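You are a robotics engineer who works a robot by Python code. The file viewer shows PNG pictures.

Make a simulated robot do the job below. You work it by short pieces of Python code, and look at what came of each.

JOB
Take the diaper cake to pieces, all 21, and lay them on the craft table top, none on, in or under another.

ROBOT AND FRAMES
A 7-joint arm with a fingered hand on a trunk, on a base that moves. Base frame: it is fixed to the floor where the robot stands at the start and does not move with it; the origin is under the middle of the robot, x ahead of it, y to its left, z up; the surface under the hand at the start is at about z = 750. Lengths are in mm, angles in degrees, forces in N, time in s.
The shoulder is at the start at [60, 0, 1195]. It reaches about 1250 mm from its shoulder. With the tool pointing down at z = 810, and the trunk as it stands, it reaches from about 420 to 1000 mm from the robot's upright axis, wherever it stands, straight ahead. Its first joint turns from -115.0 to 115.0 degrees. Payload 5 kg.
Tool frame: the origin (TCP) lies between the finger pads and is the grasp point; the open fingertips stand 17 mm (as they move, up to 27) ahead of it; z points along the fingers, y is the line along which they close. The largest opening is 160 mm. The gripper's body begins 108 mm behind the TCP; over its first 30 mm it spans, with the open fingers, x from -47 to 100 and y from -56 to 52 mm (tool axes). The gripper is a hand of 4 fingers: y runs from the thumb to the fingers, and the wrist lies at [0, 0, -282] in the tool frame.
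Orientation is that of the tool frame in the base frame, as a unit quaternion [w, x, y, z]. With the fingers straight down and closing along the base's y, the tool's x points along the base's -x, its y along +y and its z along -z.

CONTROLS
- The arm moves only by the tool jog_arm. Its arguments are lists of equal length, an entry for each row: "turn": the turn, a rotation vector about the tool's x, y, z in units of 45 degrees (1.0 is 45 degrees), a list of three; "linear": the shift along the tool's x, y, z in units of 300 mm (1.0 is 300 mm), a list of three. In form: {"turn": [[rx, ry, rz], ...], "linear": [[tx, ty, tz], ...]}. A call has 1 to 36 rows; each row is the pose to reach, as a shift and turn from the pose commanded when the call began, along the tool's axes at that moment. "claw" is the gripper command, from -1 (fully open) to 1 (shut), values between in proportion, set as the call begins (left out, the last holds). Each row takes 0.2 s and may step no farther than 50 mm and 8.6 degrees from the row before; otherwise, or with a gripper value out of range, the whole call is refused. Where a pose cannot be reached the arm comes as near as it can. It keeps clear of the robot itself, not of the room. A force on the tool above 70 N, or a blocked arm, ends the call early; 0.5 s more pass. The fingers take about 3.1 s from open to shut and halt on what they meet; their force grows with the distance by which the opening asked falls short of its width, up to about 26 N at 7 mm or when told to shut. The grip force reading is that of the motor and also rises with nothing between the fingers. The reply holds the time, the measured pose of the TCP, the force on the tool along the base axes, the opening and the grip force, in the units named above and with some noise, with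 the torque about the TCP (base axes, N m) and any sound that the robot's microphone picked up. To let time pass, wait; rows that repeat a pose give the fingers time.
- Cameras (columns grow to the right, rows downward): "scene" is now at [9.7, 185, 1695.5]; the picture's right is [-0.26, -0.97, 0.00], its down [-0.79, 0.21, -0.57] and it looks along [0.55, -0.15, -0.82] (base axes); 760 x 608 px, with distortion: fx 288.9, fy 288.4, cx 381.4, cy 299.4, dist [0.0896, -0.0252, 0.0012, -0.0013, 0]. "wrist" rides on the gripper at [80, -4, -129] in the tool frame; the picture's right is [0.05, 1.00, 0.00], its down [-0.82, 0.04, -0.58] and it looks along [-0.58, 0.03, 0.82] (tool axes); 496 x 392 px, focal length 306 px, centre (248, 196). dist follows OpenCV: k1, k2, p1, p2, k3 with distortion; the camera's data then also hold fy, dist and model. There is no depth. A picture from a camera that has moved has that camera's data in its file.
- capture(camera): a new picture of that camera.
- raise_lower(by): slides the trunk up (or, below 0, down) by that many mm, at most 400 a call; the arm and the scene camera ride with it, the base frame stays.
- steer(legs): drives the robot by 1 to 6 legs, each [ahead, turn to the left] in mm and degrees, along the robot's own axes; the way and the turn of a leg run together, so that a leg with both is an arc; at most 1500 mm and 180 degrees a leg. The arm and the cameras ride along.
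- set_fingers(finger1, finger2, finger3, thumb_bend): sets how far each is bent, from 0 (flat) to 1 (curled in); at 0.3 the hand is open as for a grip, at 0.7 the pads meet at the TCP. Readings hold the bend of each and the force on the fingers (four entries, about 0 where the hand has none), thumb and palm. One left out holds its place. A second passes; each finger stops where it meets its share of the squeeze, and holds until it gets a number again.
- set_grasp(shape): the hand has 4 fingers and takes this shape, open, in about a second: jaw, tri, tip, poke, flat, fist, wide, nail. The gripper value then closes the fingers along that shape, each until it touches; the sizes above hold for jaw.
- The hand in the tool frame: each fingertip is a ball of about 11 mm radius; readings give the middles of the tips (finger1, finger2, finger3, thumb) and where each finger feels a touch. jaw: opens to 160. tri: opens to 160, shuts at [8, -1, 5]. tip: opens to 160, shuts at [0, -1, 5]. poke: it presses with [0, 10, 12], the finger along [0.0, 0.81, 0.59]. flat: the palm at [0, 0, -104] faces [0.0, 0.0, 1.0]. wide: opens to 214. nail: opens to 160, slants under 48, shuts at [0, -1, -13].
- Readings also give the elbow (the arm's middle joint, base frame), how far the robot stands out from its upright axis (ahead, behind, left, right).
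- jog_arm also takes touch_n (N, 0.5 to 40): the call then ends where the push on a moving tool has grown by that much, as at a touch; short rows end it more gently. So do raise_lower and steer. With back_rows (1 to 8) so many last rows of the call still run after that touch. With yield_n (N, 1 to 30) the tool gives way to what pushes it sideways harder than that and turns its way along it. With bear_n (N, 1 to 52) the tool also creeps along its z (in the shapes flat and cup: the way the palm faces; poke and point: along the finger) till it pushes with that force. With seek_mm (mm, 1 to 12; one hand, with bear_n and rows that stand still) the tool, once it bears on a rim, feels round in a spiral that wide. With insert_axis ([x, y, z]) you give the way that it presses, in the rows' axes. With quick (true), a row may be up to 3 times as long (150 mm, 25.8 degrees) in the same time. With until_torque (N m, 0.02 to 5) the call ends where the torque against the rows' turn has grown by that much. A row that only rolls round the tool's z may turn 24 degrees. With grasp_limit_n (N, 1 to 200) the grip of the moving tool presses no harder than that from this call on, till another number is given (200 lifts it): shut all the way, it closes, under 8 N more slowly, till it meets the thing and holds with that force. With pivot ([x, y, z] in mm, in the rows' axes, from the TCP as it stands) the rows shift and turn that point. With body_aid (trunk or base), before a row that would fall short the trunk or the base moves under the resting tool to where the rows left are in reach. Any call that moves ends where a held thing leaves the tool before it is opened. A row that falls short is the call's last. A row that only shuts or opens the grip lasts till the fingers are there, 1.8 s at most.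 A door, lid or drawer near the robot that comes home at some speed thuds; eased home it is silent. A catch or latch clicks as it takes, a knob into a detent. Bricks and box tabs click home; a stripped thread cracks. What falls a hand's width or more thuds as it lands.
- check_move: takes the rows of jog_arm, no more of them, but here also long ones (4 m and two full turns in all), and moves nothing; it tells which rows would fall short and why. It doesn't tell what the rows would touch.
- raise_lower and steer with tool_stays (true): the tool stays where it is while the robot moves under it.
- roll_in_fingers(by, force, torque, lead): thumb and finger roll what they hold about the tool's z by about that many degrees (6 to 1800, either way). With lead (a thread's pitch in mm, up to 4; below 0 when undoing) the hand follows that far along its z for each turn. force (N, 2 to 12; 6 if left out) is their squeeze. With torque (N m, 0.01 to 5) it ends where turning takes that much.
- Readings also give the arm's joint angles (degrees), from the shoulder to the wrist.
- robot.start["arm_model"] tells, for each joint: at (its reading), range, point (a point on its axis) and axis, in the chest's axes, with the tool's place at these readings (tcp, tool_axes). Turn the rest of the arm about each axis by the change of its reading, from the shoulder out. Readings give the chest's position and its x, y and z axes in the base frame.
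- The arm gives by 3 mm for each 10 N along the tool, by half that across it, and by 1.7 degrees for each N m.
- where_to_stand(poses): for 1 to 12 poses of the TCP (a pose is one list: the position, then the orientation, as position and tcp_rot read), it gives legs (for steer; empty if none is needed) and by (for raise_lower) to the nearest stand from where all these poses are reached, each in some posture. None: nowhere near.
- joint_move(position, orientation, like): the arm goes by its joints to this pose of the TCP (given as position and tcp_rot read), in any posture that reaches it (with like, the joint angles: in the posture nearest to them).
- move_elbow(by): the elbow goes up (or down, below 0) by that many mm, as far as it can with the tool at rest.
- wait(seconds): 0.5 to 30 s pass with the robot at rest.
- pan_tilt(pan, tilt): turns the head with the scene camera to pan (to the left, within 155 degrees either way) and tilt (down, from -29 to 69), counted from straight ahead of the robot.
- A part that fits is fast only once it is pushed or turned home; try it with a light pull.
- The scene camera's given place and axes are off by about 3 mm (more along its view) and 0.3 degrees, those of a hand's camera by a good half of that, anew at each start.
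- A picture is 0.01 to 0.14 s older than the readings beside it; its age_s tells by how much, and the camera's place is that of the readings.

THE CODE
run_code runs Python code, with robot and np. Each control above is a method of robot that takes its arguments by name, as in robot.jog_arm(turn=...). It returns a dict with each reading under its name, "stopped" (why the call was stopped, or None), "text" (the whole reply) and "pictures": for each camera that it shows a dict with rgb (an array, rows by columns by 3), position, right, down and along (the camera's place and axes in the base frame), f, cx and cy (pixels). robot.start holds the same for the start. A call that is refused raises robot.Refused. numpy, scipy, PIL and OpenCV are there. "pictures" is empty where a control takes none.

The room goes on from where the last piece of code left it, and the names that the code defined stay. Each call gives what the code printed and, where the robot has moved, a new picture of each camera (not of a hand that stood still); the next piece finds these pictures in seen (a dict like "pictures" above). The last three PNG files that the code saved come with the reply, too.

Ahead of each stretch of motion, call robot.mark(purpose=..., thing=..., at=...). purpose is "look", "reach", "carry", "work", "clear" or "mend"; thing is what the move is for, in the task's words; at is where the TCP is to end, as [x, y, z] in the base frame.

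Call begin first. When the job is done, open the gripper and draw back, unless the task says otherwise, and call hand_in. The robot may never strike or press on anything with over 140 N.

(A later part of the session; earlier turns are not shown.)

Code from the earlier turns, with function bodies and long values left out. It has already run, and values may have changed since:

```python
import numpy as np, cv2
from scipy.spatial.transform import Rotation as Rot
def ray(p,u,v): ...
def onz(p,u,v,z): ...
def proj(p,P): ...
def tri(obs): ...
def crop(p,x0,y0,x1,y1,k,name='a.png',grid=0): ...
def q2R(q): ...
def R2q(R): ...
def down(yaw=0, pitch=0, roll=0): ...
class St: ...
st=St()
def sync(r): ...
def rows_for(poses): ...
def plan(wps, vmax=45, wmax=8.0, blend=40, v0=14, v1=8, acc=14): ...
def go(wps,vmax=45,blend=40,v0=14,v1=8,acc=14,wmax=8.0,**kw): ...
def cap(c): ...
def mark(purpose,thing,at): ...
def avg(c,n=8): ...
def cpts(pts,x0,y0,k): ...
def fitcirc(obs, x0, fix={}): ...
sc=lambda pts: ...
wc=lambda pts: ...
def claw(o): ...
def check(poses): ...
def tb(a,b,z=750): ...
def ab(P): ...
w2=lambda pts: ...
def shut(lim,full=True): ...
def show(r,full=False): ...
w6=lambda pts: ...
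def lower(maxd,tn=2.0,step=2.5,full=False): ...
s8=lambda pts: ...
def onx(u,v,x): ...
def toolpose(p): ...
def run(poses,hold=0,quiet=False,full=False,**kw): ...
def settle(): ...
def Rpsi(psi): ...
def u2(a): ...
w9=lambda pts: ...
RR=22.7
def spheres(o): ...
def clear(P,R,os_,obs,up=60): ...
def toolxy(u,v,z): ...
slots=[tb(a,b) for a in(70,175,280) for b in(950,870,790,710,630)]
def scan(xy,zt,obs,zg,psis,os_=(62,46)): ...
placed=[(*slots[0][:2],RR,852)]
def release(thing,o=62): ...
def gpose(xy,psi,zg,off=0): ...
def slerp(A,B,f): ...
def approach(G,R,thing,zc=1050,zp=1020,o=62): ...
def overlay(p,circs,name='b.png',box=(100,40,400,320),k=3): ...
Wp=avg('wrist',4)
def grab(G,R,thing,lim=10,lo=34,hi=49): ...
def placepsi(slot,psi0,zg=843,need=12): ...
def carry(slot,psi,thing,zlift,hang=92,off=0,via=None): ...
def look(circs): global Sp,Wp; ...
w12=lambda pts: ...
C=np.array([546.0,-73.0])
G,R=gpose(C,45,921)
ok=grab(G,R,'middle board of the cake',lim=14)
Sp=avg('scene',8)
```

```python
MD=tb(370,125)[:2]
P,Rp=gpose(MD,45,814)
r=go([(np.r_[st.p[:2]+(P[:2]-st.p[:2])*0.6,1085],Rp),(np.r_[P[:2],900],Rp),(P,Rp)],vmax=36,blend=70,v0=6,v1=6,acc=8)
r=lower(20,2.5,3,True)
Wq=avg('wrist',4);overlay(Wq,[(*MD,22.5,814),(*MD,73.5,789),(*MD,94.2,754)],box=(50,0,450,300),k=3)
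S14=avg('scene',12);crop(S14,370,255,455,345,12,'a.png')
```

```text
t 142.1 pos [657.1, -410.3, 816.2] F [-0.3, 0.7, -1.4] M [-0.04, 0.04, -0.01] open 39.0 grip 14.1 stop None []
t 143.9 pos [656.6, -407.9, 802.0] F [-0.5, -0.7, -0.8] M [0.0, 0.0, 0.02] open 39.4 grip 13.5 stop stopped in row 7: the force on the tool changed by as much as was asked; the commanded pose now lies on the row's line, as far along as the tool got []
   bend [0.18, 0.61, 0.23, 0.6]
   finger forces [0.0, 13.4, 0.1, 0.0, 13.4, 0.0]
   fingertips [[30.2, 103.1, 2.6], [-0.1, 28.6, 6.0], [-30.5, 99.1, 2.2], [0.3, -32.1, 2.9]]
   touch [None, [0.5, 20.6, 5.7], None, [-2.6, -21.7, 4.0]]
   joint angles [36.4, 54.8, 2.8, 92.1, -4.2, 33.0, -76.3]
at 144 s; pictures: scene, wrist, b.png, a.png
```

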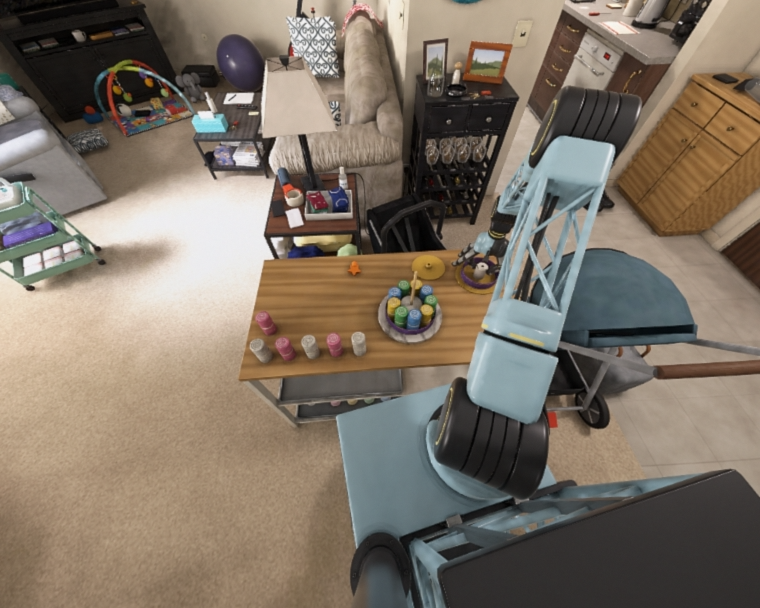

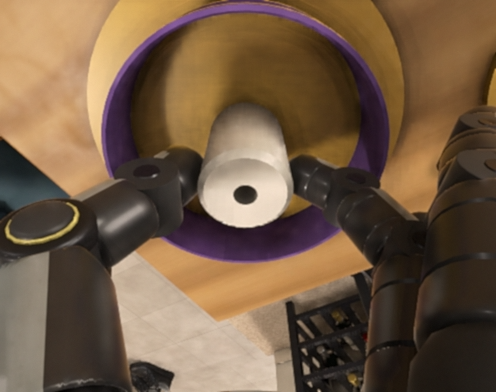

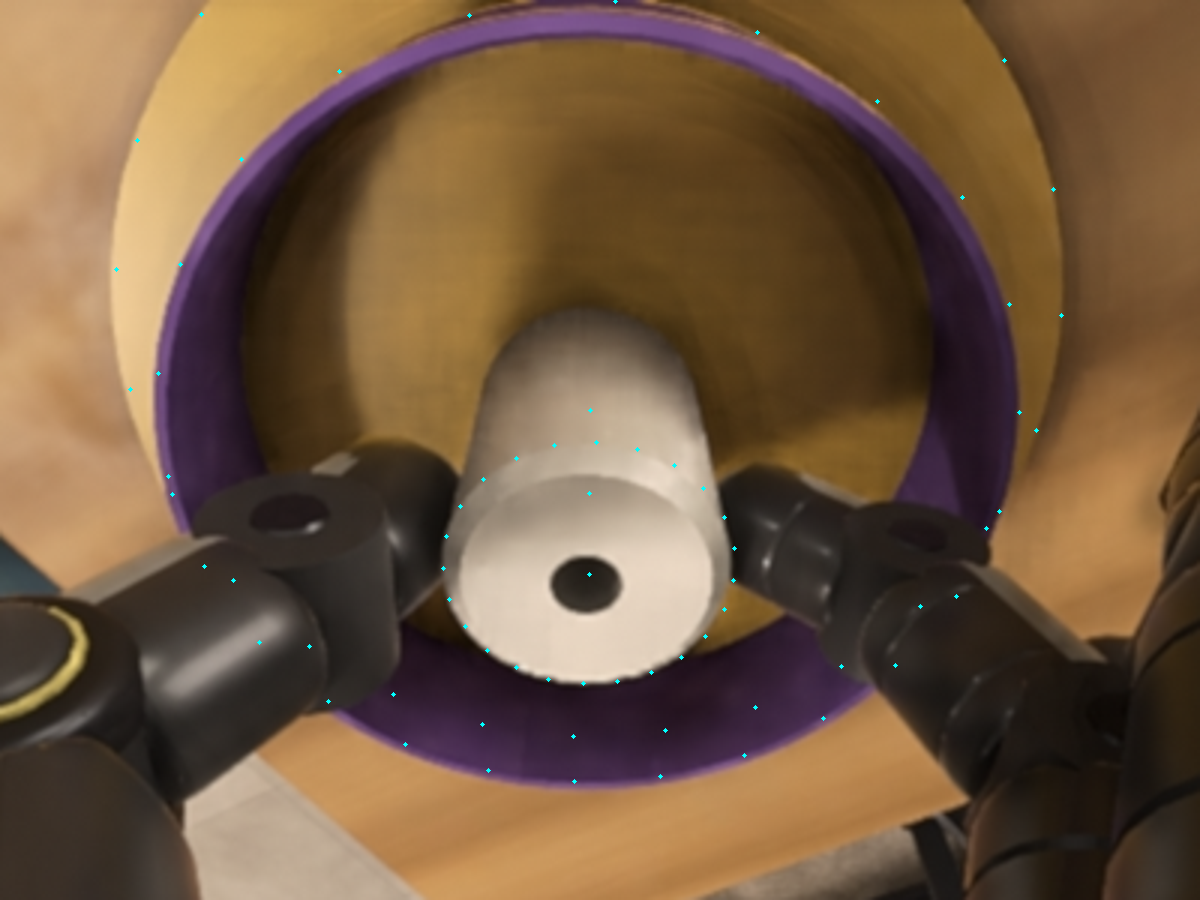

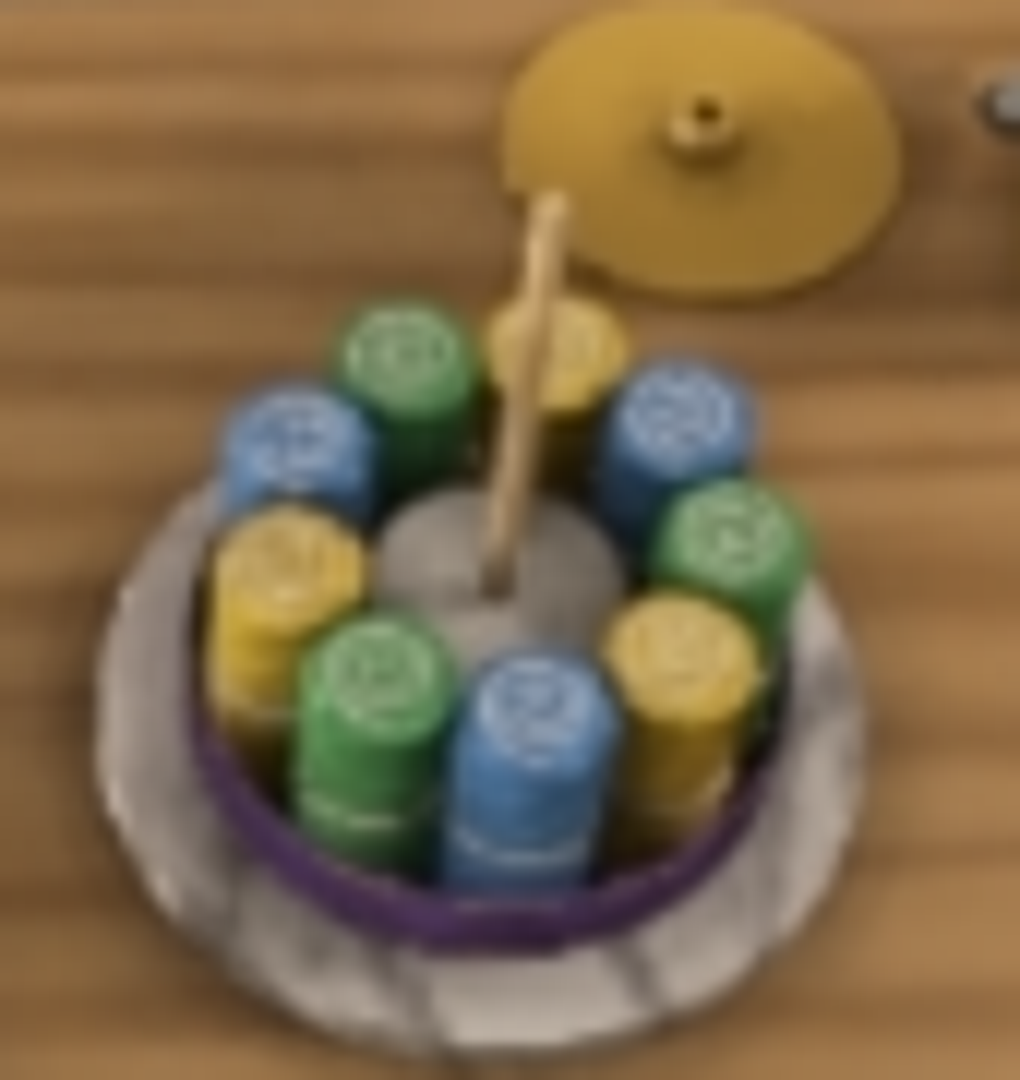

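```python
release('middle board of the cake',60)
p0=st.p.copy();G=np.r_[p0[:2],782]
mark('reach','upper ribbon ring',G)
r=run([(p0+[0,0,z],st.R) for z in(6,14,21,26,28,29,29,29,28)],claw=-1,quiet=True)
print(r['opening'])
if r['opening']<158: r=run([(st.p,st.R)],claw=-1,quiet=True);print(r['opening'])
r=go([(G,st.R)],vmax=14,v0=8,v1=4,acc=5,full=True)
```

```text
160.2
t 148.9 pos [656.4, -408.6, 782.1] F [0.4, -0.4, 0.2] M [0.02, 0.04, 0.01] open 160.2 grip 0.0 stop None []
   bend [0.02, 0.3, 0.01, 0.29]
   finger forces [0.0, 0.0, 0.1, 0.1, 0.1, 0.0]
   fingertips [[29.3, 125.3, -15.2], [0.8, 90.7, 5.4], [-30.5, 125.0, -15.2], [0.3, -92.8, 4.9]]
   touch None
   joint angles [36.5, 56.6, 2.9, 91.4, -4.6, 31.8, -76.0]
at 149 s; pictures: scene, wrist
```

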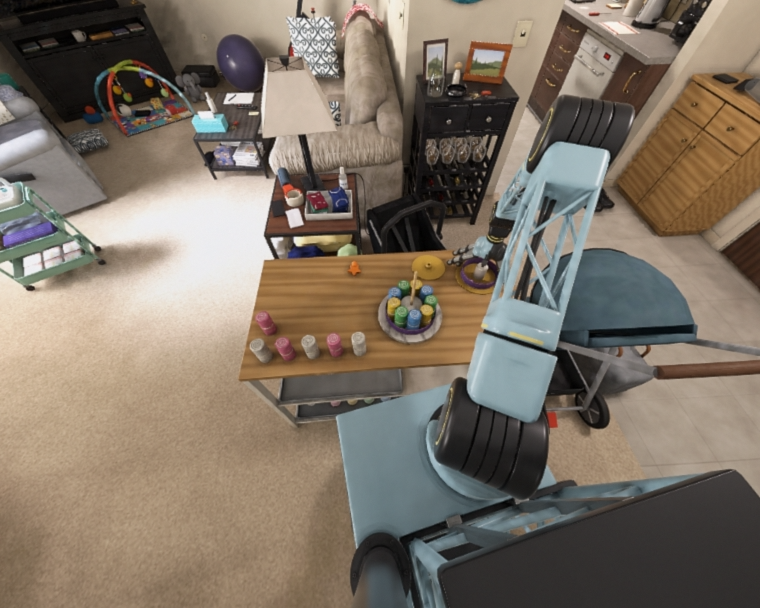

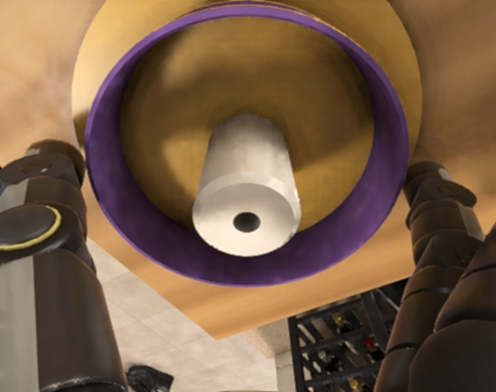

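```python
r=shut(8)
mark('carry','upper ribbon ring',tb(435,505,778))
r=go([(st.p+[0,0,20],None)],vmax=6,v0=3,v1=5,acc=2,full=True)
Sp=avg('scene',8);crop(Sp,435,235,515,305,12,'a.png')
```

```text
t 150.7 pos [656.2, -408.5, 782.1] F [0.8, -0.5, 0.0] M [-0.02, 0.05, -0.04] open 141.9 grip 8.0 stop None ['mean force: [0.01, -0.05, 0.23]']
   bend [0.16, 0.35, 0.16, 0.34]
   finger forces [0.0, 7.3, 0.0, 0.0, 7.3, 0.0]
   fingertips [[29.5, 109.2, -3.3], [0.7, 80.1, 6.6], [-29.9, 108.2, -2.8], [-0.4, -84.4, 5.2]]
   touch [None, [0.1, 71.8, 6.1], None, [0.0, -72.9, -5.8]]
   joint angles [36.5, 56.6, 2.9, 91.4, -4.6, 31.8, -76.0]
t 152.1 pos [656.6, -409.5, 801.6] F [0.2, -0.5, -0.4] M [0.04, -0.03, 0.01] open 144.5 grip 8.5 stop None []
   bend [0.27, 0.35, 0.27, 0.33]
   finger forces [0.0, 7.2, 0.0, 0.0, 7.3, 0.0]
   fingertips [[30.4, 95.0, 3.8], [-0.4, 80.1, 6.7], [-29.6, 95.6, 3.7], [-0.4, -84.4, 5.2]]
   touch [None, [-0.4, 72.1, 6.4], None, [0.5, -73.5, -1.2]]
   joint angles [36.6, 54.8, 3.1, 92.1, -4.6, 32.9, -75.9]
at 152 s; pictures: scene, wrist, a.png
```

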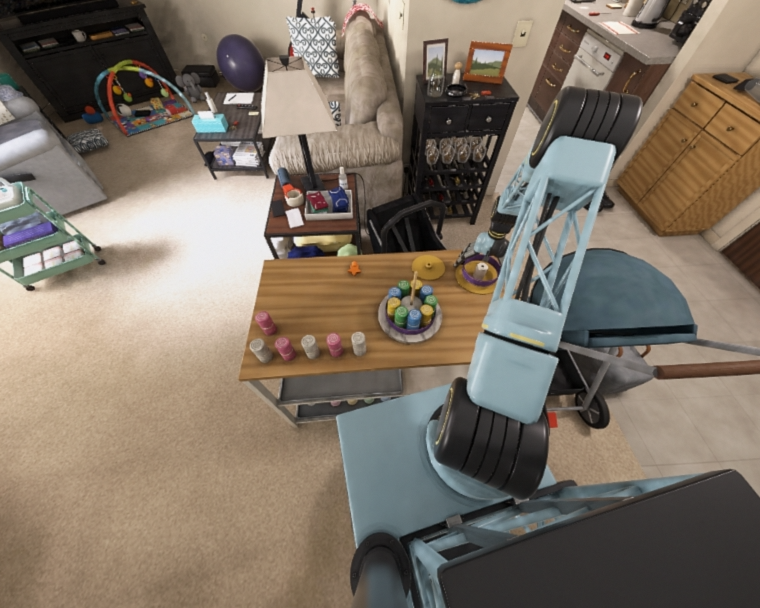

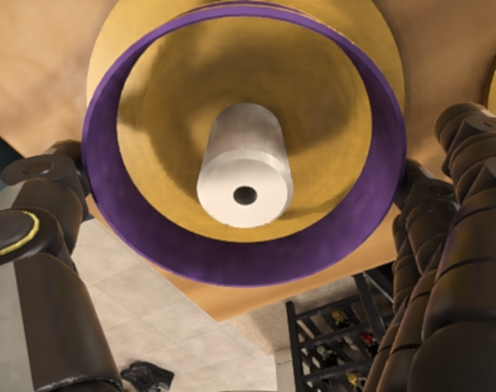

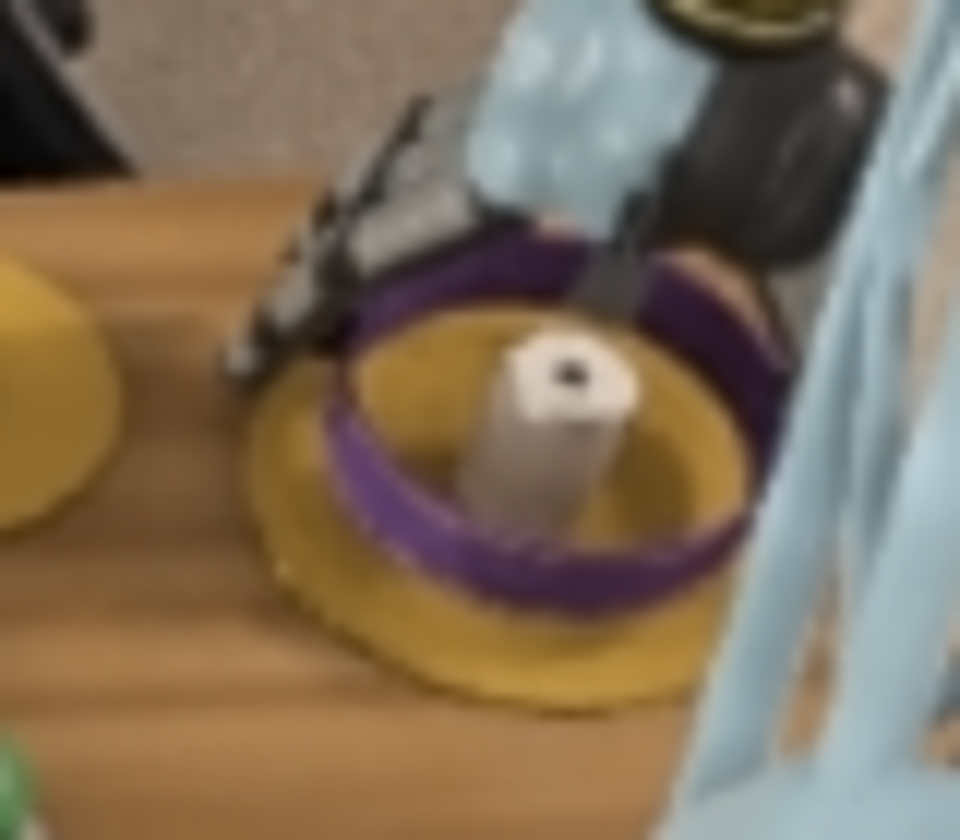

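```python
SR=tb(435,500)[:2]
P,Rp=gpose(SR,45,787)
r=go([(np.r_[st.p[:2],880],None),(tb(440,300,875),None),(np.r_[P[:2],860],Rp),(P,Rp)],vmax=38,blend=35,v0=10,v1=6,acc=10)
r=lower(18,2.0,3,True)
if r['stopped']:
    release('upper ribbon ring',160)
S15=avg('scene',8)
s14=lambda pts:cpts(pts,370,255,12)
lo=np.array([onz(S14,*uv,866) for uv in s14([(537,702),(381,671),(288,562),(297,437),(404,352),(558,345),(680,412),(732,535),(683,652)])])
c=lo.mean(0);print(c);print(np.c_[lo[:,:2],np.hypot(*(lo[:,:2]-c[:2]).T),np.degrees(np.arctan2(*(lo[:,:2]-c[:2]).T[::-1]))])
for z in (815,822,830):print(z,onz(S14,*s14([(497,590)])[0],z),fitcirc([(S14,s14([(376,585),(625,590),(460,490),(570,505),(400,530)]))],[546,-72,z,45],{2:z}))
```

```text
t 156.1 pos [791.0, -53.5, 787.9] F [0.2, -0.2, -0.2] M [-0.01, -0.01, 0.0] open 144.6 grip 8.3 stop None []
t 157.6 pos [790.2, -52.4, 777.1] F [0.0, -0.2, 0.2] M [-0.02, 0.0, -0.03] open 144.6 grip 7.9 stop stopped in row 5: the force on the tool changed by as much as was asked; the commanded pose now lies on the row's line, as far along as the tool got []
   bend [0.27, 0.35, 0.27, 0.33]
   finger forces [0.1, 7.0, 0.0, 0.0, 7.1, 0.0]
   fingertips [[30.4, 95.0, 3.8], [-0.4, 80.1, 6.7], [-29.6, 95.6, 3.7], [-1.2, -83.8, 3.5]]
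   touch [None, [0.1, 71.6, 4.7], None, [0.0, -73.3, -0.4]]
   joint angles [5.3, 57.6, 1.8, 89.6, -2.9, 32.5, -46.9]
[548. -70. 866.]
[[ 484.4  -58.    64.7  169.3]
 [ 505.6  -18.6   66.6  129.5]
 [ 548.3   -3.7   66.3   89.7]
 [ 591.   -18.9   66.8   49.9]
 [ 613.4  -59.2   66.4    9.3]
 [ 604.  -105.    66.1  -32. ]
 [ 570.6 -131.9   65.9  -69.9]
 [ 524.5 -131.1   65.4 -111. ]
 [ 489.8 -103.4   67.1 -150.2]]
815 [555.2 -74.1 815. ] (array([556. , -76. , 815. ,  37.8]), np.float64(0.58))
822 [550.8 -72.  822. ] (array([551.7, -73.9, 822. ,  37.5]), np.float64(0.58))
830 [545.9 -69.7 830. ] (array([546.7, -71.5, 830. ,  37.2]), np.float64(0.57))
at 159 s; pictures: scene, wrist
```

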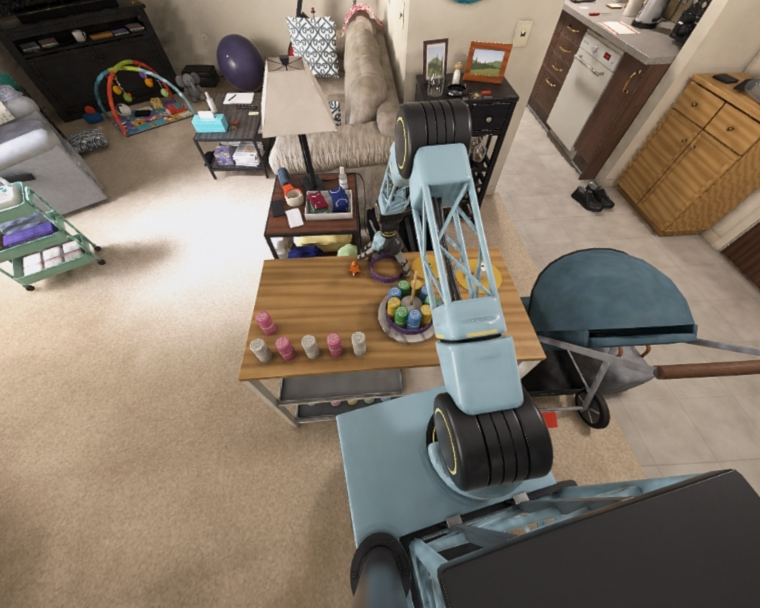

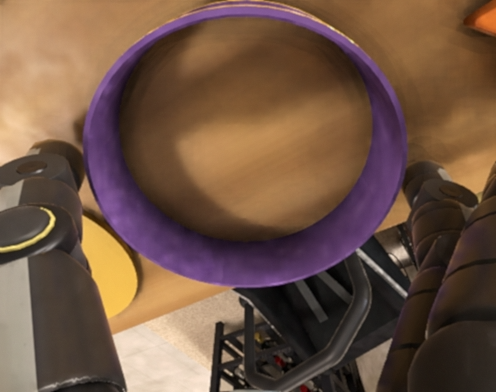

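```python
low=[tuple(p[:2]+[-2,-3]) for p in lo]  # 0:169 1:129 2:90 3:50 4:9 5:-32 6:-70 7:-111 8:-150
ZT=867
def Rpp(psi,pitch): return Rpsi(psi)*Rot.from_euler('y',pitch,degrees=True)
def gp(xy,psi,pitch,zball,off=0):
    R=Rpp(psi,pitch);return np.r_[xy,zball]-Rpsi(psi).apply([off,0,0])-R.apply([0,-1.2,5]),R
def boxd(X,lo_,hi_): return np.linalg.norm(np.maximum(np.maximum(lo_-X,X-hi_),0),axis=1).min()
def dowclear(P,R,os_=(60,44)):
    X=R.inv().apply(np.c_[np.tile(C,(40,1)),np.linspace(828,1010,40)]-P)
    d=min(boxd(X,np.array([-50,-57,-300]),np.array([50,57,-104])),boxd(X,np.array([40,-24,-150]),np.array([100,16,-108])))
    for o in os_:
        S=spheres(o)[:22]
        d=min(d,(np.linalg.norm(X[:,None]-S[None,:,:3],axis=2)-S[:,3]).min())
    return d-6
def feas(i,rem,zb=852,pit=(0,-12,12,-20,20,-28,28),off=0,need=5):
    obs=[(*low[j],RR,ZT) for j in rem if j!=i]+[(*C,43,830)]
    out=[]
    for ps in range(-165,166,5):
        for pt in pit:
            P,R=gp(low[i],ps,pt,zb,off)
            a=clear(P,R,(58,44),obs)
            if a<need: continue
            b=dowclear(P,R)
            if b>=14: out.append((ps,pt,round(a),round(b)));break
    return out
seq=[1,2,3,4,5,6,7,8,0];rem=list(seq)
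for pt in (0,-10,-20,-30):
    print(pt,[(o,round(clear(*gp(low[1],39.5,pt,853,-o),(42,),[(*low[j],RR,ZT) for j in rem if j!=1]),1),round(dowclear(*gp(low[1],39.5,pt,853,-o)))) for o in(15,17,19,21)])
rem.remove(1)
for i in seq[1:]:
    print(i,feas(i,rem,need=3 if i==2 else 5));rem.remove(i)
```

```text
0 [(15, np.float64(-5.7), 26), (17, np.float64(-4.0), 28), (19, np.float64(-2.1), 30), (21, np.float64(-0.2), 32)]
-10 [(15, np.float64(-2.9), 45), (17, np.float64(-1.0), 47), (19, np.float64(0.9), 49), (21, np.float64(2.8), 51)]
-20 [(15, np.float64(-1.7), 66), (17, np.float64(0.2), 68), (19, np.float64(2.2), 70), (21, np.float64(4.1), 72)]
-30 [(15, np.float64(-1.6), 70), (17, np.float64(0.4), 72), (19, np.float64(2.3), 74), (21, np.float64(4.3), 76)]
2 []
3 [(-5, -12, 5, 22), (0, -12, 8, 19), (5, -12, 11, 15), (10, -20, 10, 26), (15, -20, 10, 22), (20, -20, 10, 17), (25, -28, 10, 15)]
4 [(-45, -12, 6, 22), (-40, -12, 9, 18), (-35, -12, 11, 14), (-30, -20, 10, 25), (-25, -20, 10, 21), (-20, -20, 10, 17), (-15, -28, 10, 14), (135, 28, 5, 22), (140, 12, 8, 18), (145, 12, 10, 14), (150, 28, 6, 26)]
5 [(-80, -12, 6, 17), (-75, -20, 9, 27), (-70, -20, 10, 24), (-65, -20, 10, 20), (-60, -20, 10, 15), (105, 20, 8, 22), (110, 20, 10, 16), (115, 28, 11, 19)]
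6 [(-125, -12, 6, 22), (-120, -12, 8, 18), (-115, -12, 11, 14), (-110, -20, 10, 25), (-105, -20, 10, 22), (-100, -20, 10, 17), (-95, -28, 10, 15), (60, 12, 7, 18), (65, 12, 10, 14), (70, 20, 11, 19), (75, 28, 11, 21), (80, 28, 11, 16)]
7 [(-160, -12, 6, 17), (-155, -20, 8, 28), (-150, -20, 10, 24), (-145, -20, 10, 21), (-140, -20, 10, 16), (25, 20, 7, 23), (30, 20, 10, 17), (35, 28, 11, 20), (40, 28, 11, 14)]
8 [(-25, 20, 5, 15), (-20, 12, 8, 19), (-15, 12, 11, 15), (-10, 20, 11, 18), (-5, 28, 11, 21), (0, 28, 11, 15), (155, -12, 7, 23), (160, -12, 9, 19), (165, -12, 11, 15)]
0 [(-165, 28, 10, 15), (-160, 20, 10, 17), (-155, 20, 10, 21), (-150, 20, 10, 20), (-145, 12, 11, 14), (-140, 28, 12, 18), (-135, 28, 13, 17), (-130, 28, 14, 17), (-125, 28, 16, 18), (-120, 28, 18, 20), (-115, 28, 20, 22), (-110, 28, 22, 23), (-105, 28, 24, 23), (-100, 28, 25, 24), (-95, 28, 23, 23), (-90, 28, 21, 22), (-85, 28, 19, 21), (-80, 28, 17, 20), (-75, 28, 15, 20), (-70, 28, 14, 20), (-65, 12, 13, 15), (-60, 12, 11, 17), (-55, 20, 11, 23), (-50, 20, 11, 17), (-45, 28, 11, 20), (-40, 28, 11, 15), (20, -28, 11, 16), (25, -28, 11, 22), (30, -20, 11, 19), (35, -12, 11, 14), (40, -12, 12, 18), (45, -12, 13, 21), (50, -12, 14, 24), (55, -12, 16, 27), (60, -12, 18, 29), (65, -12, 20, 30), (70, -12, 22, 32), (75, -12, 24, 32), (80, -12, 25, 32), (85, -12, 23, 32), (90, -12, 21, 31), (95, -12, 19, 30), (100, -12, 17, 28), (105, -12, 15, 26), (110, -12, 14, 23), (115, -12, 12, 20), (120, -12, 11, 17), (125, -20, 11, 27), (130, -20, 10, 24), (135, -20, 10, 20), (140, -20, 10, 16)]
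at 159 s; pictures: none, as the robot has not moved
```

```python
obs=[(*low[j],RR,ZT) for j in (0,3,4,5,6,7,8)]
res=[]
for ps in range(10,46,5):
    for off in (0,-4,-7):
        for pt in (-12,-20):
            P,R=gp(low[2],ps,pt,854,off);res.append((round(clear(P,R,(54,42),obs),1),ps,off,pt,round(dowclear(P,R))))
for x in sorted(res)[::-1][:12]: print(x)
print([x for x in res if x[2]==0])
planL={1:(39.5,-20),2:(20,-20),3:(8,-18),4:(-33,-18),5:(-73,-20),6:(-112,-18),7:(32,24),8:(-12,18),0:(45,-14)}
for i,(ps,pt) in planL.items():
    P,R=gp(low[i],ps,pt,852)
    tr,li=rows_for([(P+[0,0,200],R),(P+[0,0,100],R),(P,R)]);print(i,robot.check_move(turn=tr,linear=li)['text'].split('\n')[0][:300])
```

```text
(np.float64(5.4), 25, -7, -12, 35)
(np.float64(5.3), 25, -7, -20, 49)
(np.float64(3.3), 30, -7, -20, 46)
(np.float64(2.6), 20, -7, -12, 37)
(np.float64(2.5), 20, -7, -20, 52)
(np.float64(2.4), 25, -4, -12, 32)
(np.float64(2.3), 25, -4, -20, 46)
(np.float64(1.9), 30, -7, -12, 32)
(np.float64(1.4), 30, -4, -20, 43)
(np.float64(0.1), 30, -4, -12, 29)
(np.float64(-0.3), 35, -7, -20, 43)
(np.float64(-0.4), 20, -4, -12, 34)
[(np.float64(-10.9), 10, 0, -12, 33), (np.float64(-11.1), 10, 0, -20, 50), (np.float64(-7.6), 15, 0, -12, 32), (np.float64(-7.7), 15, 0, -20, 48), (np.float64(-4.4), 20, 0, -12, 30), (np.float64(-4.5), 20, 0, -20, 45), (np.float64(-1.6), 25, 0, -12, 28), (np.float64(-1.7), 25, 0, -20, 42), (np.float64(-2.0), 30, 0, -12, 25), (np.float64(-0.9), 30, 0, -20, 39), (np.float64(-4.1), 35, 0, -12, 22), (np.float64(-3.5), 35, 0, -20, 36), (np.float64(-5.3), 40, 0, -12, 18), (np.float64(-5.3), 40, 0, -20, 32), (np.float64(-5.7), 45, 0, -12, 14), (np.float64(-6.2), 45, 0, -20, 29)]
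1 every row is in reach
2 every row is in reach
3 every row is in reach
4 every row is in reach
5 every row is in reach
6 every row is in reach
7 every row is in reach
8 every row is in reach
0 every row is in reach
at 159 s; pictures: scene, wrist
```

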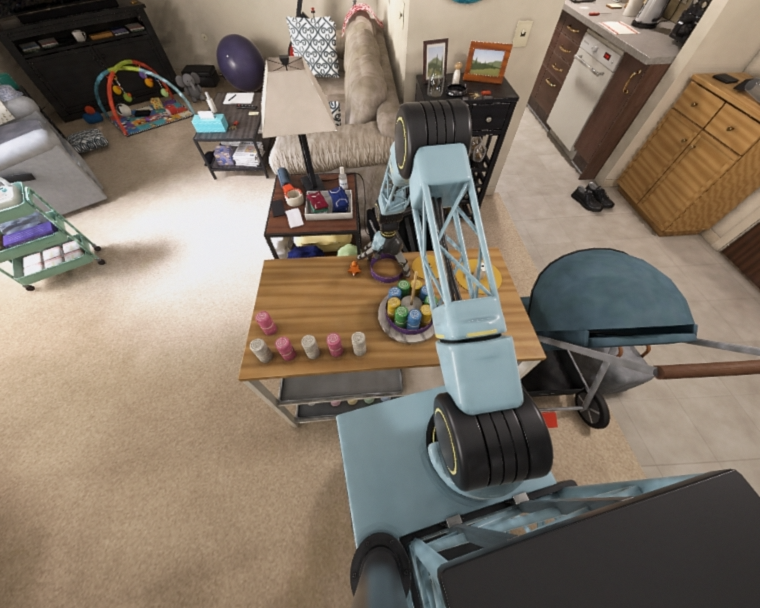

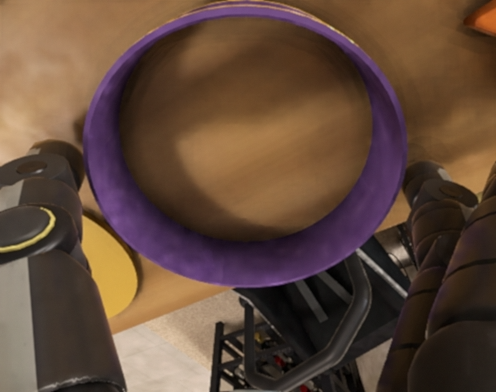

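```python
rem=[0,1,2,3,4,5,6,7,8]
def pathok(poses,o,held=None,skip=(),label=''):
    obs=[(*low[j],RR,ZT) for j in rem if j not in skip]+placed
    a=[clear(P,R,o,obs) for P,R in poses];b=[dowclear(P,R,o) for P,R in poses]
    c=[99]
    if held is not None:
        c=[]
        for P,R in poses:
            B=P+R.apply(held)   # bottom centre of the held roll
            d=[max(np.hypot(B[0]-x,B[1]-y)-r-RR,B[2]-zt) for x,y,r,zt in obs+[(*C,6,1008)]]
            c.append(min(d) if np.hypot(*(B[:2]-(poses[0][0]+poses[0][1].apply(held))[:2]))>2 else 99)
    print(label,'rows',len(poses),'hand-rolls',round(min(a),1),'hand-dowel',round(min(b),1),'held',round(min(c),1))
    return min(a),min(b),min(c)
G,R=gp(low[1],39.5,-20,853,-18)
pre=G+[0,0,50]+np.r_[8*u2(129.5),0]
poses=plan([(st.p+[0,0,110],None),([690,70,945],slerp(st.R,R,.5)),([530,50,940],R),(pre,R)],blend=55,vmax=42)
pathok(poses[:9],(160,110));a,b,c=pathok(poses[9:],(100,50))
if a>10 and b>15:
    mark('reach','first diaper roll of the lower tier',G)
    r=run(poses,claw=claw(48))
    look([(*low[j],19,ZT) for j in rem]+[(*C,40,828)]);W16=Wp
    crop(Wp,130,40,370,280,4,'c.png')
```

```text
rows 9 hand-rolls 47.5 hand-dowel 32.2 held 99
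 rows 6 hand-rolls 29.4 hand-dowel 55.0 held 99
t 162.7 pos [485.5, 0.5, 906.7] F [-0.5, -0.5, -0.7] M [-0.01, 0.01, 0.0] open 48.4 grip 0.2 stop None []
at 163 s; pictures: scene, wrist, b.png, a.png, c.png
```

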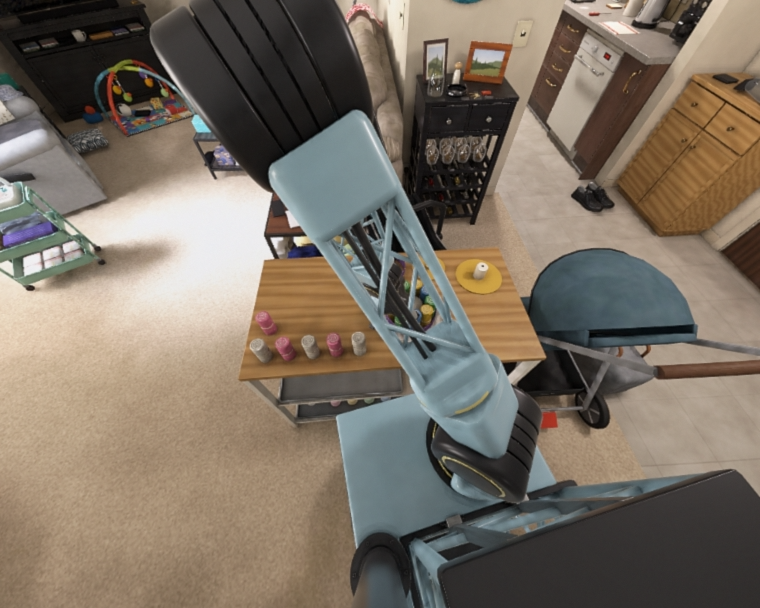

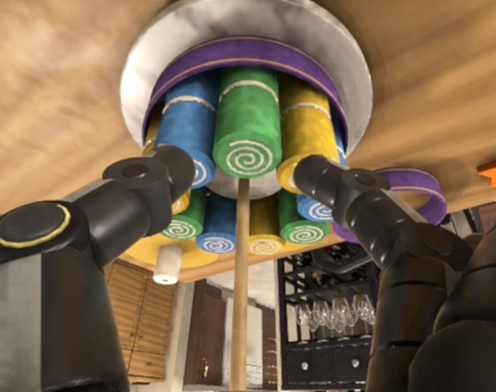

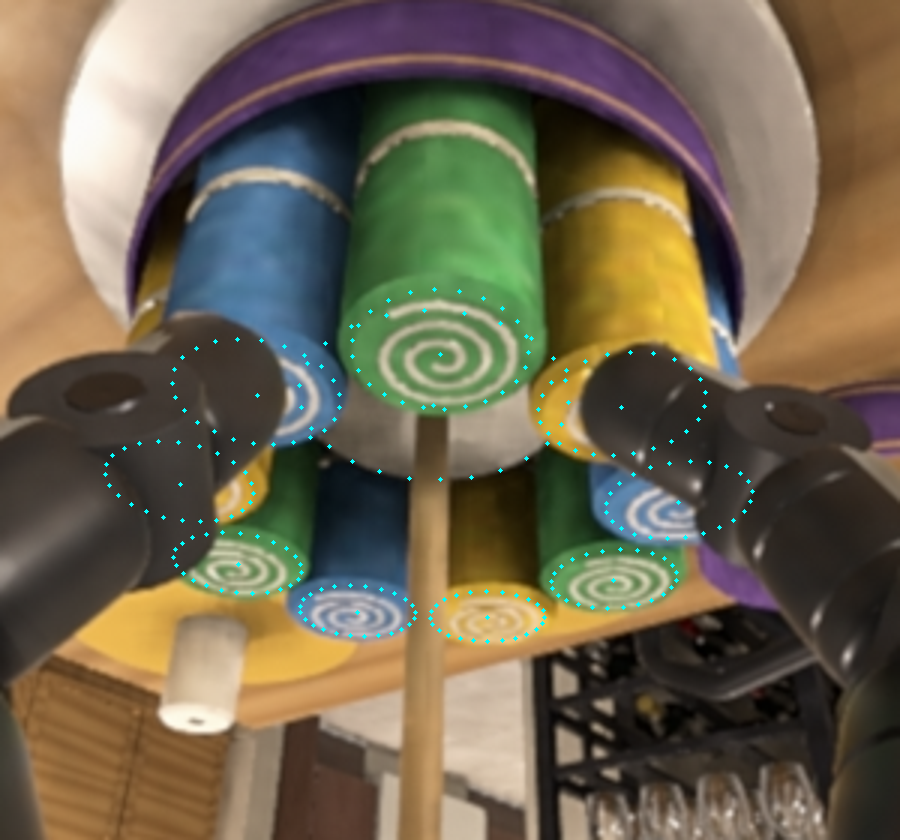

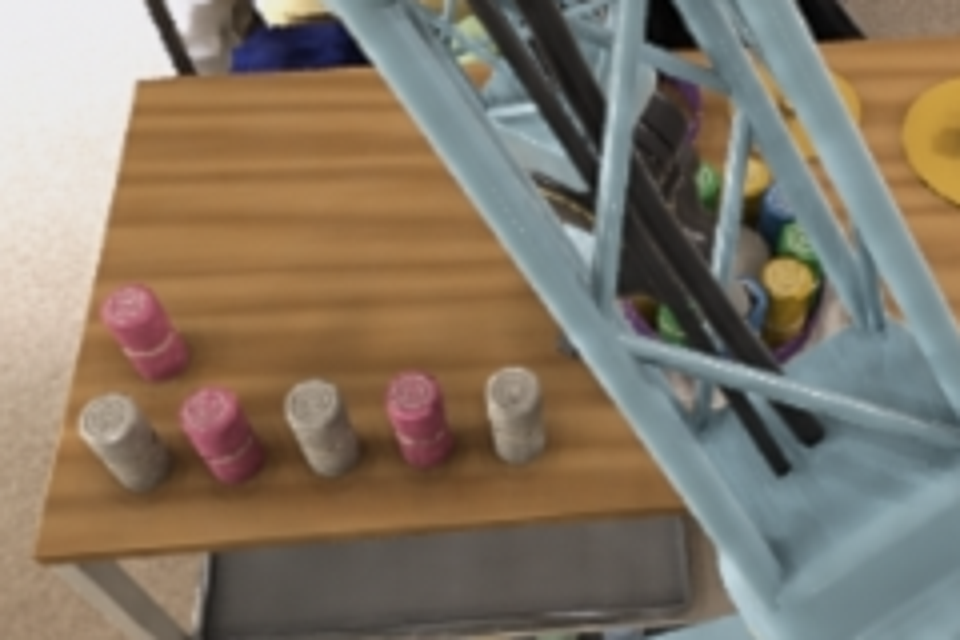

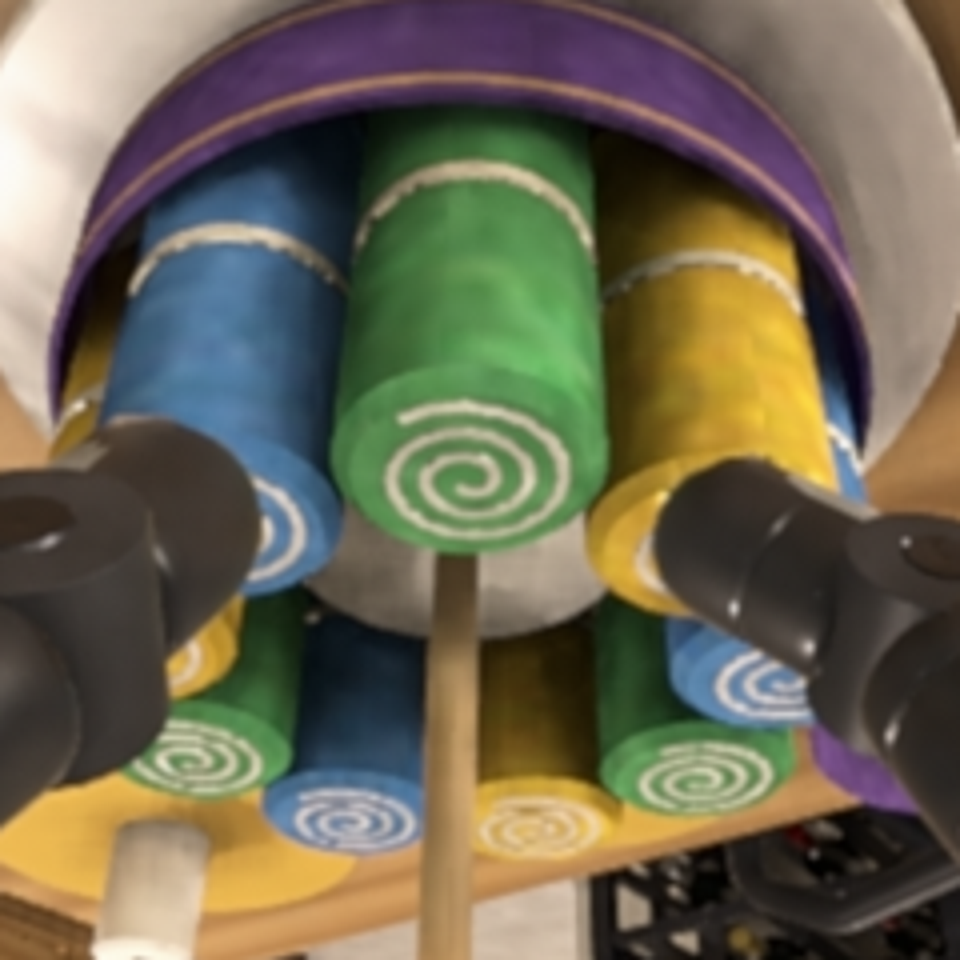

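```python
th='first diaper roll of the lower tier'
print(onz(W16,*cpts([(472,476)],130,40,4)[0],ZT),low[1])
G,R=gp(low[1],39.5,-20,853,-19);G2,_=gp(low[1],39.5,-20,853,-15)
st.p=0.4*st.p+0.6*toolpose(cap('wrist'))[0]
r=go([(G,R)],vmax=16,v0=10,v1=4,acc=5,full=True)
if not r['stopped'] and max(r['finger forces'])<1.5:
    r=run([((G+G2)/2,R),(G2,R),(G2,R)],claw=1,grasp_limit_n=10,full=True)
```

```text
[504.9 -21.8 867. ] (np.float64(503.5564285515505), np.float64(-21.608158877659292))
t 164.2 pos [492.0, -4.1, 856.5] F [0.1, -0.2, 0.5] M [0.0, -0.01, -0.02] open 48.4 grip 0.1 stop None []
   bend [0.01, 0.58, 0.02, 0.58]
   finger forces [0.0, 0.0, 0.0, 0.0, 0.0, 0.0]
   fingertips [[29.2, 124.8, -15.1], [0.1, 35.2, 6.5], [-29.2, 123.6, -12.9], [-0.2, -37.2, 3.8]]
   touch None
   joint angles [-44.3, 41.2, -36.2, 143.7, -32.4, -8.2, 10.0]
t 165.3 pos [494.6, -6.8, 858.2] F [-0.2, 0.9, 0.2] M [0.01, -0.02, -0.04] open 30.0 grip 7.2 stop None []
   bend [0.01, 0.62, 0.03, 0.63]
   finger forces [0.0, 1.8, 0.0, 0.1, 1.9, 0.0]
   fingertips [[29.2, 124.8, -15.1], [0.3, 27.2, 6.6], [-29.4, 122.1, -12.4], [0.2, -26.8, 4.3]]
   touch [None, [-4.2, 18.4, 8.0], None, [-3.5, -17.0, 5.8]]
   joint angles [-43.6, 41.0, -36.2, 143.5, -32.6, -8.1, 9.8]
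at 165 s; pictures: scene, wrist
```

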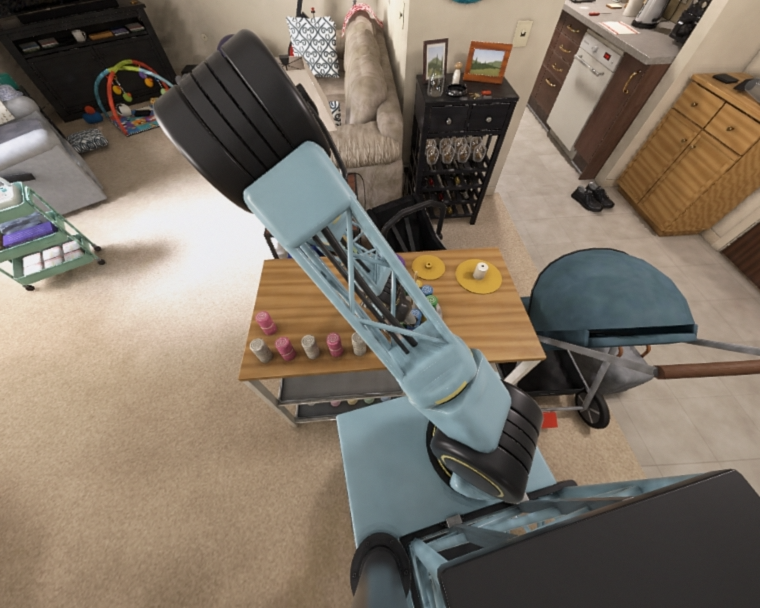

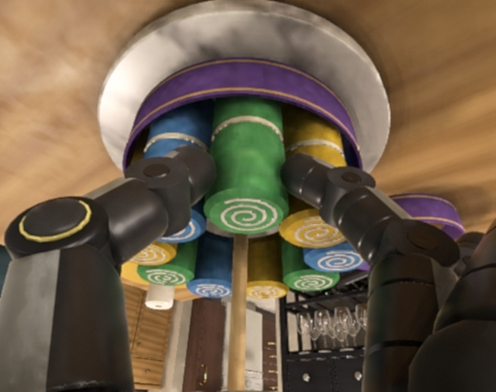

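```python
mark('carry',th,slots[6]+[0,0,92])
p0=st.p.copy()
r=run([(p0+[0,0,z],st.R) for z in(0.5,1.5,3,6,11,17,22,25)],full=True)
Wp=avg('wrist',4);crop(Wp,130,40,370,280,4,'c.png')
```

```text
t 167.3 pos [494.9, -7.9, 882.6] F [0.1, 0.8, -0.9] M [0.0, 0.03, 0.03] open 29.3 grip 10.1 stop None []
   bend [0.27, 0.63, 0.18, 0.63]
   finger forces [0.0, 8.0, 0.0, 0.0, 8.1, 0.1]
   fingertips [[31.0, 94.3, 5.5], [0.0, 25.7, 6.0], [-29.3, 103.7, 2.2], [0.2, -25.6, 3.9]]
   touch [None, [-3.1, 18.5, 6.8], None, [-4.2, -17.6, 6.0]]
   joint angles [-43.2, 36.4, -36.1, 143.9, -33.8, -4.2, 9.0]
at 167 s; pictures: scene, wrist, c.png
```

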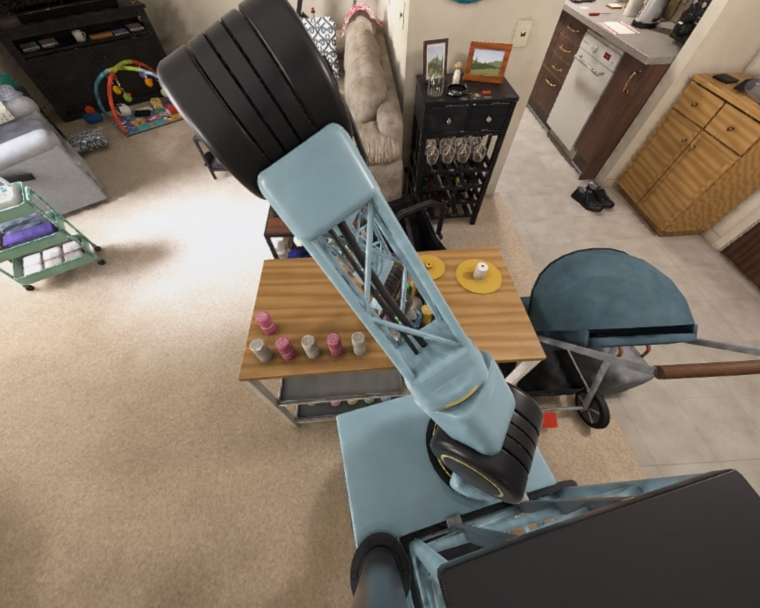

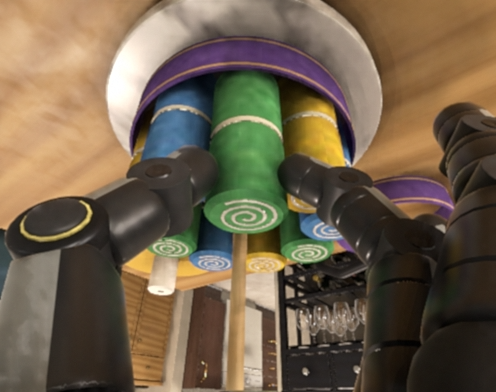

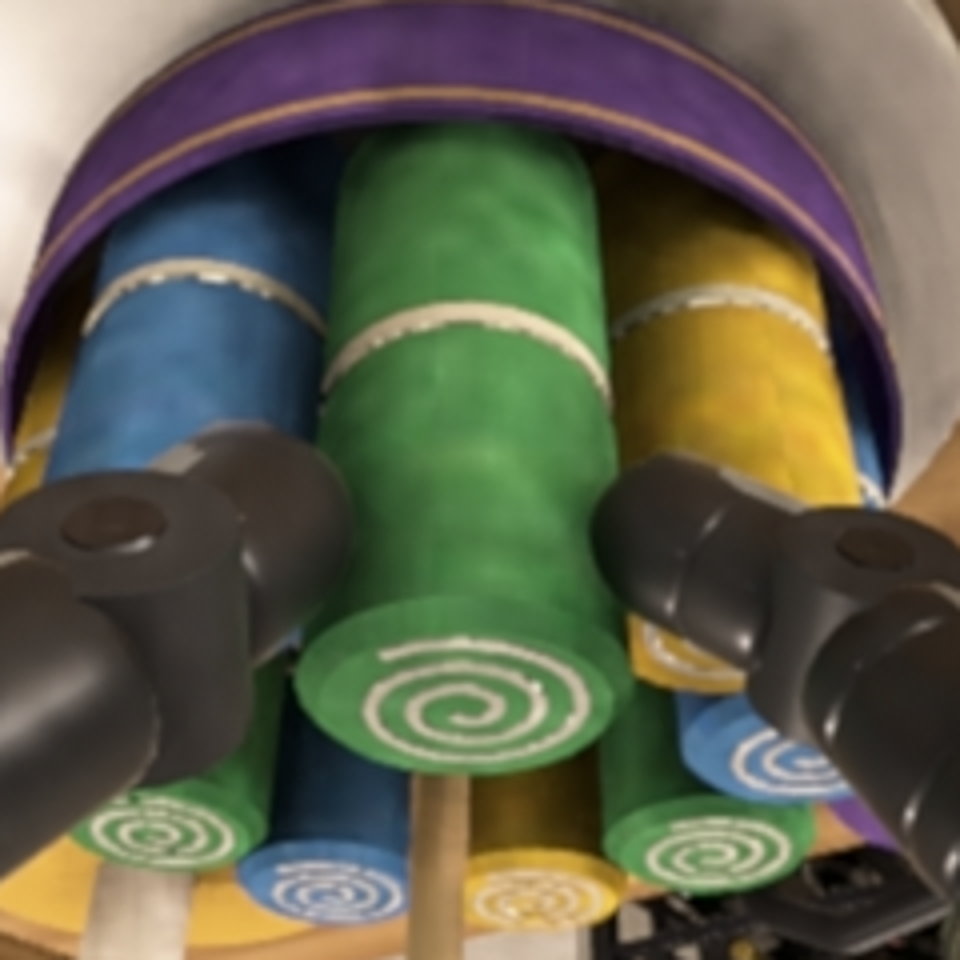

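```python
def carry2(i,slot,psi,pitch,Gg,thing,lift=122,via=(),dry=False):
    Rg_=Rpp(psi,pitch);held=Rg_.inv().apply(np.r_[low[i],ZT-101]-Gg)
    ps=None
    for d in range(0,181,5):
        for sg in(1,-1):
            q=psi+sg*d
            if ps is not None or abs(q)>120: continue
            Rp=Rpp(q,pitch);P=np.r_[slot[:2],750]-Rp.apply(held)
            if clear(P,Rp,(60,44),placed+[(*low[j],RR,ZT) for j in rem if j!=i])>=13 and dowclear(P,Rp)>25: ps=q
    Rp=Rpp(ps,pitch);P=np.r_[slot[:2],758]-Rp.apply(held)
    zl=Gg[2]+lift
    w=[(np.r_[st.p[:2],zl],None)]
    for (x,y,z,f) in via: w.append(([x,y,z if z else zl],Rpp(psi+(ps-psi)*f,pitch)))
    w+=[(P+[0,0,135],Rp),(P,Rp)]
    poses=plan(w,vmax=44,blend=30,v0=7,v1=6,acc=10)
    a,b,c=pathok(poses[5:],(42,),None,skip=(i,),label=f'carry psi {ps}')
    hc=[]
    for Pq,Rq in poses:
        B=Pq+Rq.apply(held)
        if np.hypot(*(B[:2]-low[i]))>3: hc.append(min(max(np.hypot(B[0]-x,B[1]-y)-r-RR,B[2]-zt) for x,y,r,zt in [(*low[j],RR,ZT) for j in rem if j!=i]+placed+[(*C,6,1008),(*C,43,830),(*C,95,802)]))
    print('held clearance',round(min(hc),1))
    tr,li=rows_for(poses[::max(1,len(poses)//12)]+poses[-1:]);t=robot.check_move(turn=tr,linear=li)['text'].split('\n')[0]
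    if a<4 or b<12 or min(hc)<3 or not t.startswith('every'): print('NOT RUN',t);return False
    if dry: return True
    mark('carry',thing,P-[0,0,8])
    r=run(poses,quiet=True)
    print('over slot',r['position'],r['opening'],r['finger forces'],r['stopped'])
    if r['stopped'] or not 26<r['opening']<50: return False
    rem.remove(i)
    r=go([(st.p-[0,0,18],None)],vmax=3,v0=3,v1=3,touch_n=2.0)
    if not r['stopped']: return False
    placed.append((*slot[:2],RR,852));st.psi=ps;st.pitch=pitch;return True
def approach2(G,R,thing,via,o=58,up_=52,dry=False):
    pre=G+[0,0,up_]
    w=[(st.p+[0,0,75],None)]+via+[(pre+[0,0,20],R),(pre,R)]
    poses=plan(w,blend=45,vmax=46,v0=14,v1=8)
    a,b,c=pathok(poses[2:],(o,),label='approach')
    tr,li=rows_for(poses[::max(1,len(poses)//12)]+poses[-1:]);t=robot.check_move(turn=tr,linear=li)['text'].split('\n')[0]
    if a<8 or b<14 or not t.startswith('every'): print('NOT RUN',t);return False
    if dry: return True
    mark('reach',thing,G)
    r=run(poses,claw=claw(o));return not r['stopped']
def look2():
    look([(*low[j],19,ZT) for j in rem]);crop(Wp,130,40,370,280,4,'c.png')
if carry2(1,slots[6],39.5,-20,G2,th):
    release(th,56)
    G,R=gp(low[2],25,-16,854,-7)
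    if approach2(G,R,'second diaper roll of the lower tier',[(np.r_[G[:2]+[10,110],945],R)],o=54): look2()
```

```text
carry psi -10.5 rows 14 hand-rolls 25.0 hand-dowel 112.5 held 99
held clearance 21.4
over slot [607.1, 376.4, 848.8] 29.3 [0.0, 7.5, 0.1, 0.1, 7.4, 0.0] None
t 173.2 pos [606.3, 377.0, 839.9] F [0.4, 1.1, 0.1] M [-0.02, -0.02, 0.01] open 29.9 grip 10.2 stop stopped in row 5: the force on the tool changed by as much as was asked; the commanded pose now lies on the row's line, as far along as the tool got []
approach rows 12 hand-rolls 30.7 hand-dowel 45.1 held 99
t 178.3 pos [545.1, -0.9, 910.7] F [-0.9, 0.1, -0.1] M [-0.04, 0.01, -0.02] open 54.3 grip 0.1 stop None []
at 178 s; pictures: scene, wrist, b.png, a.png, c.png
```

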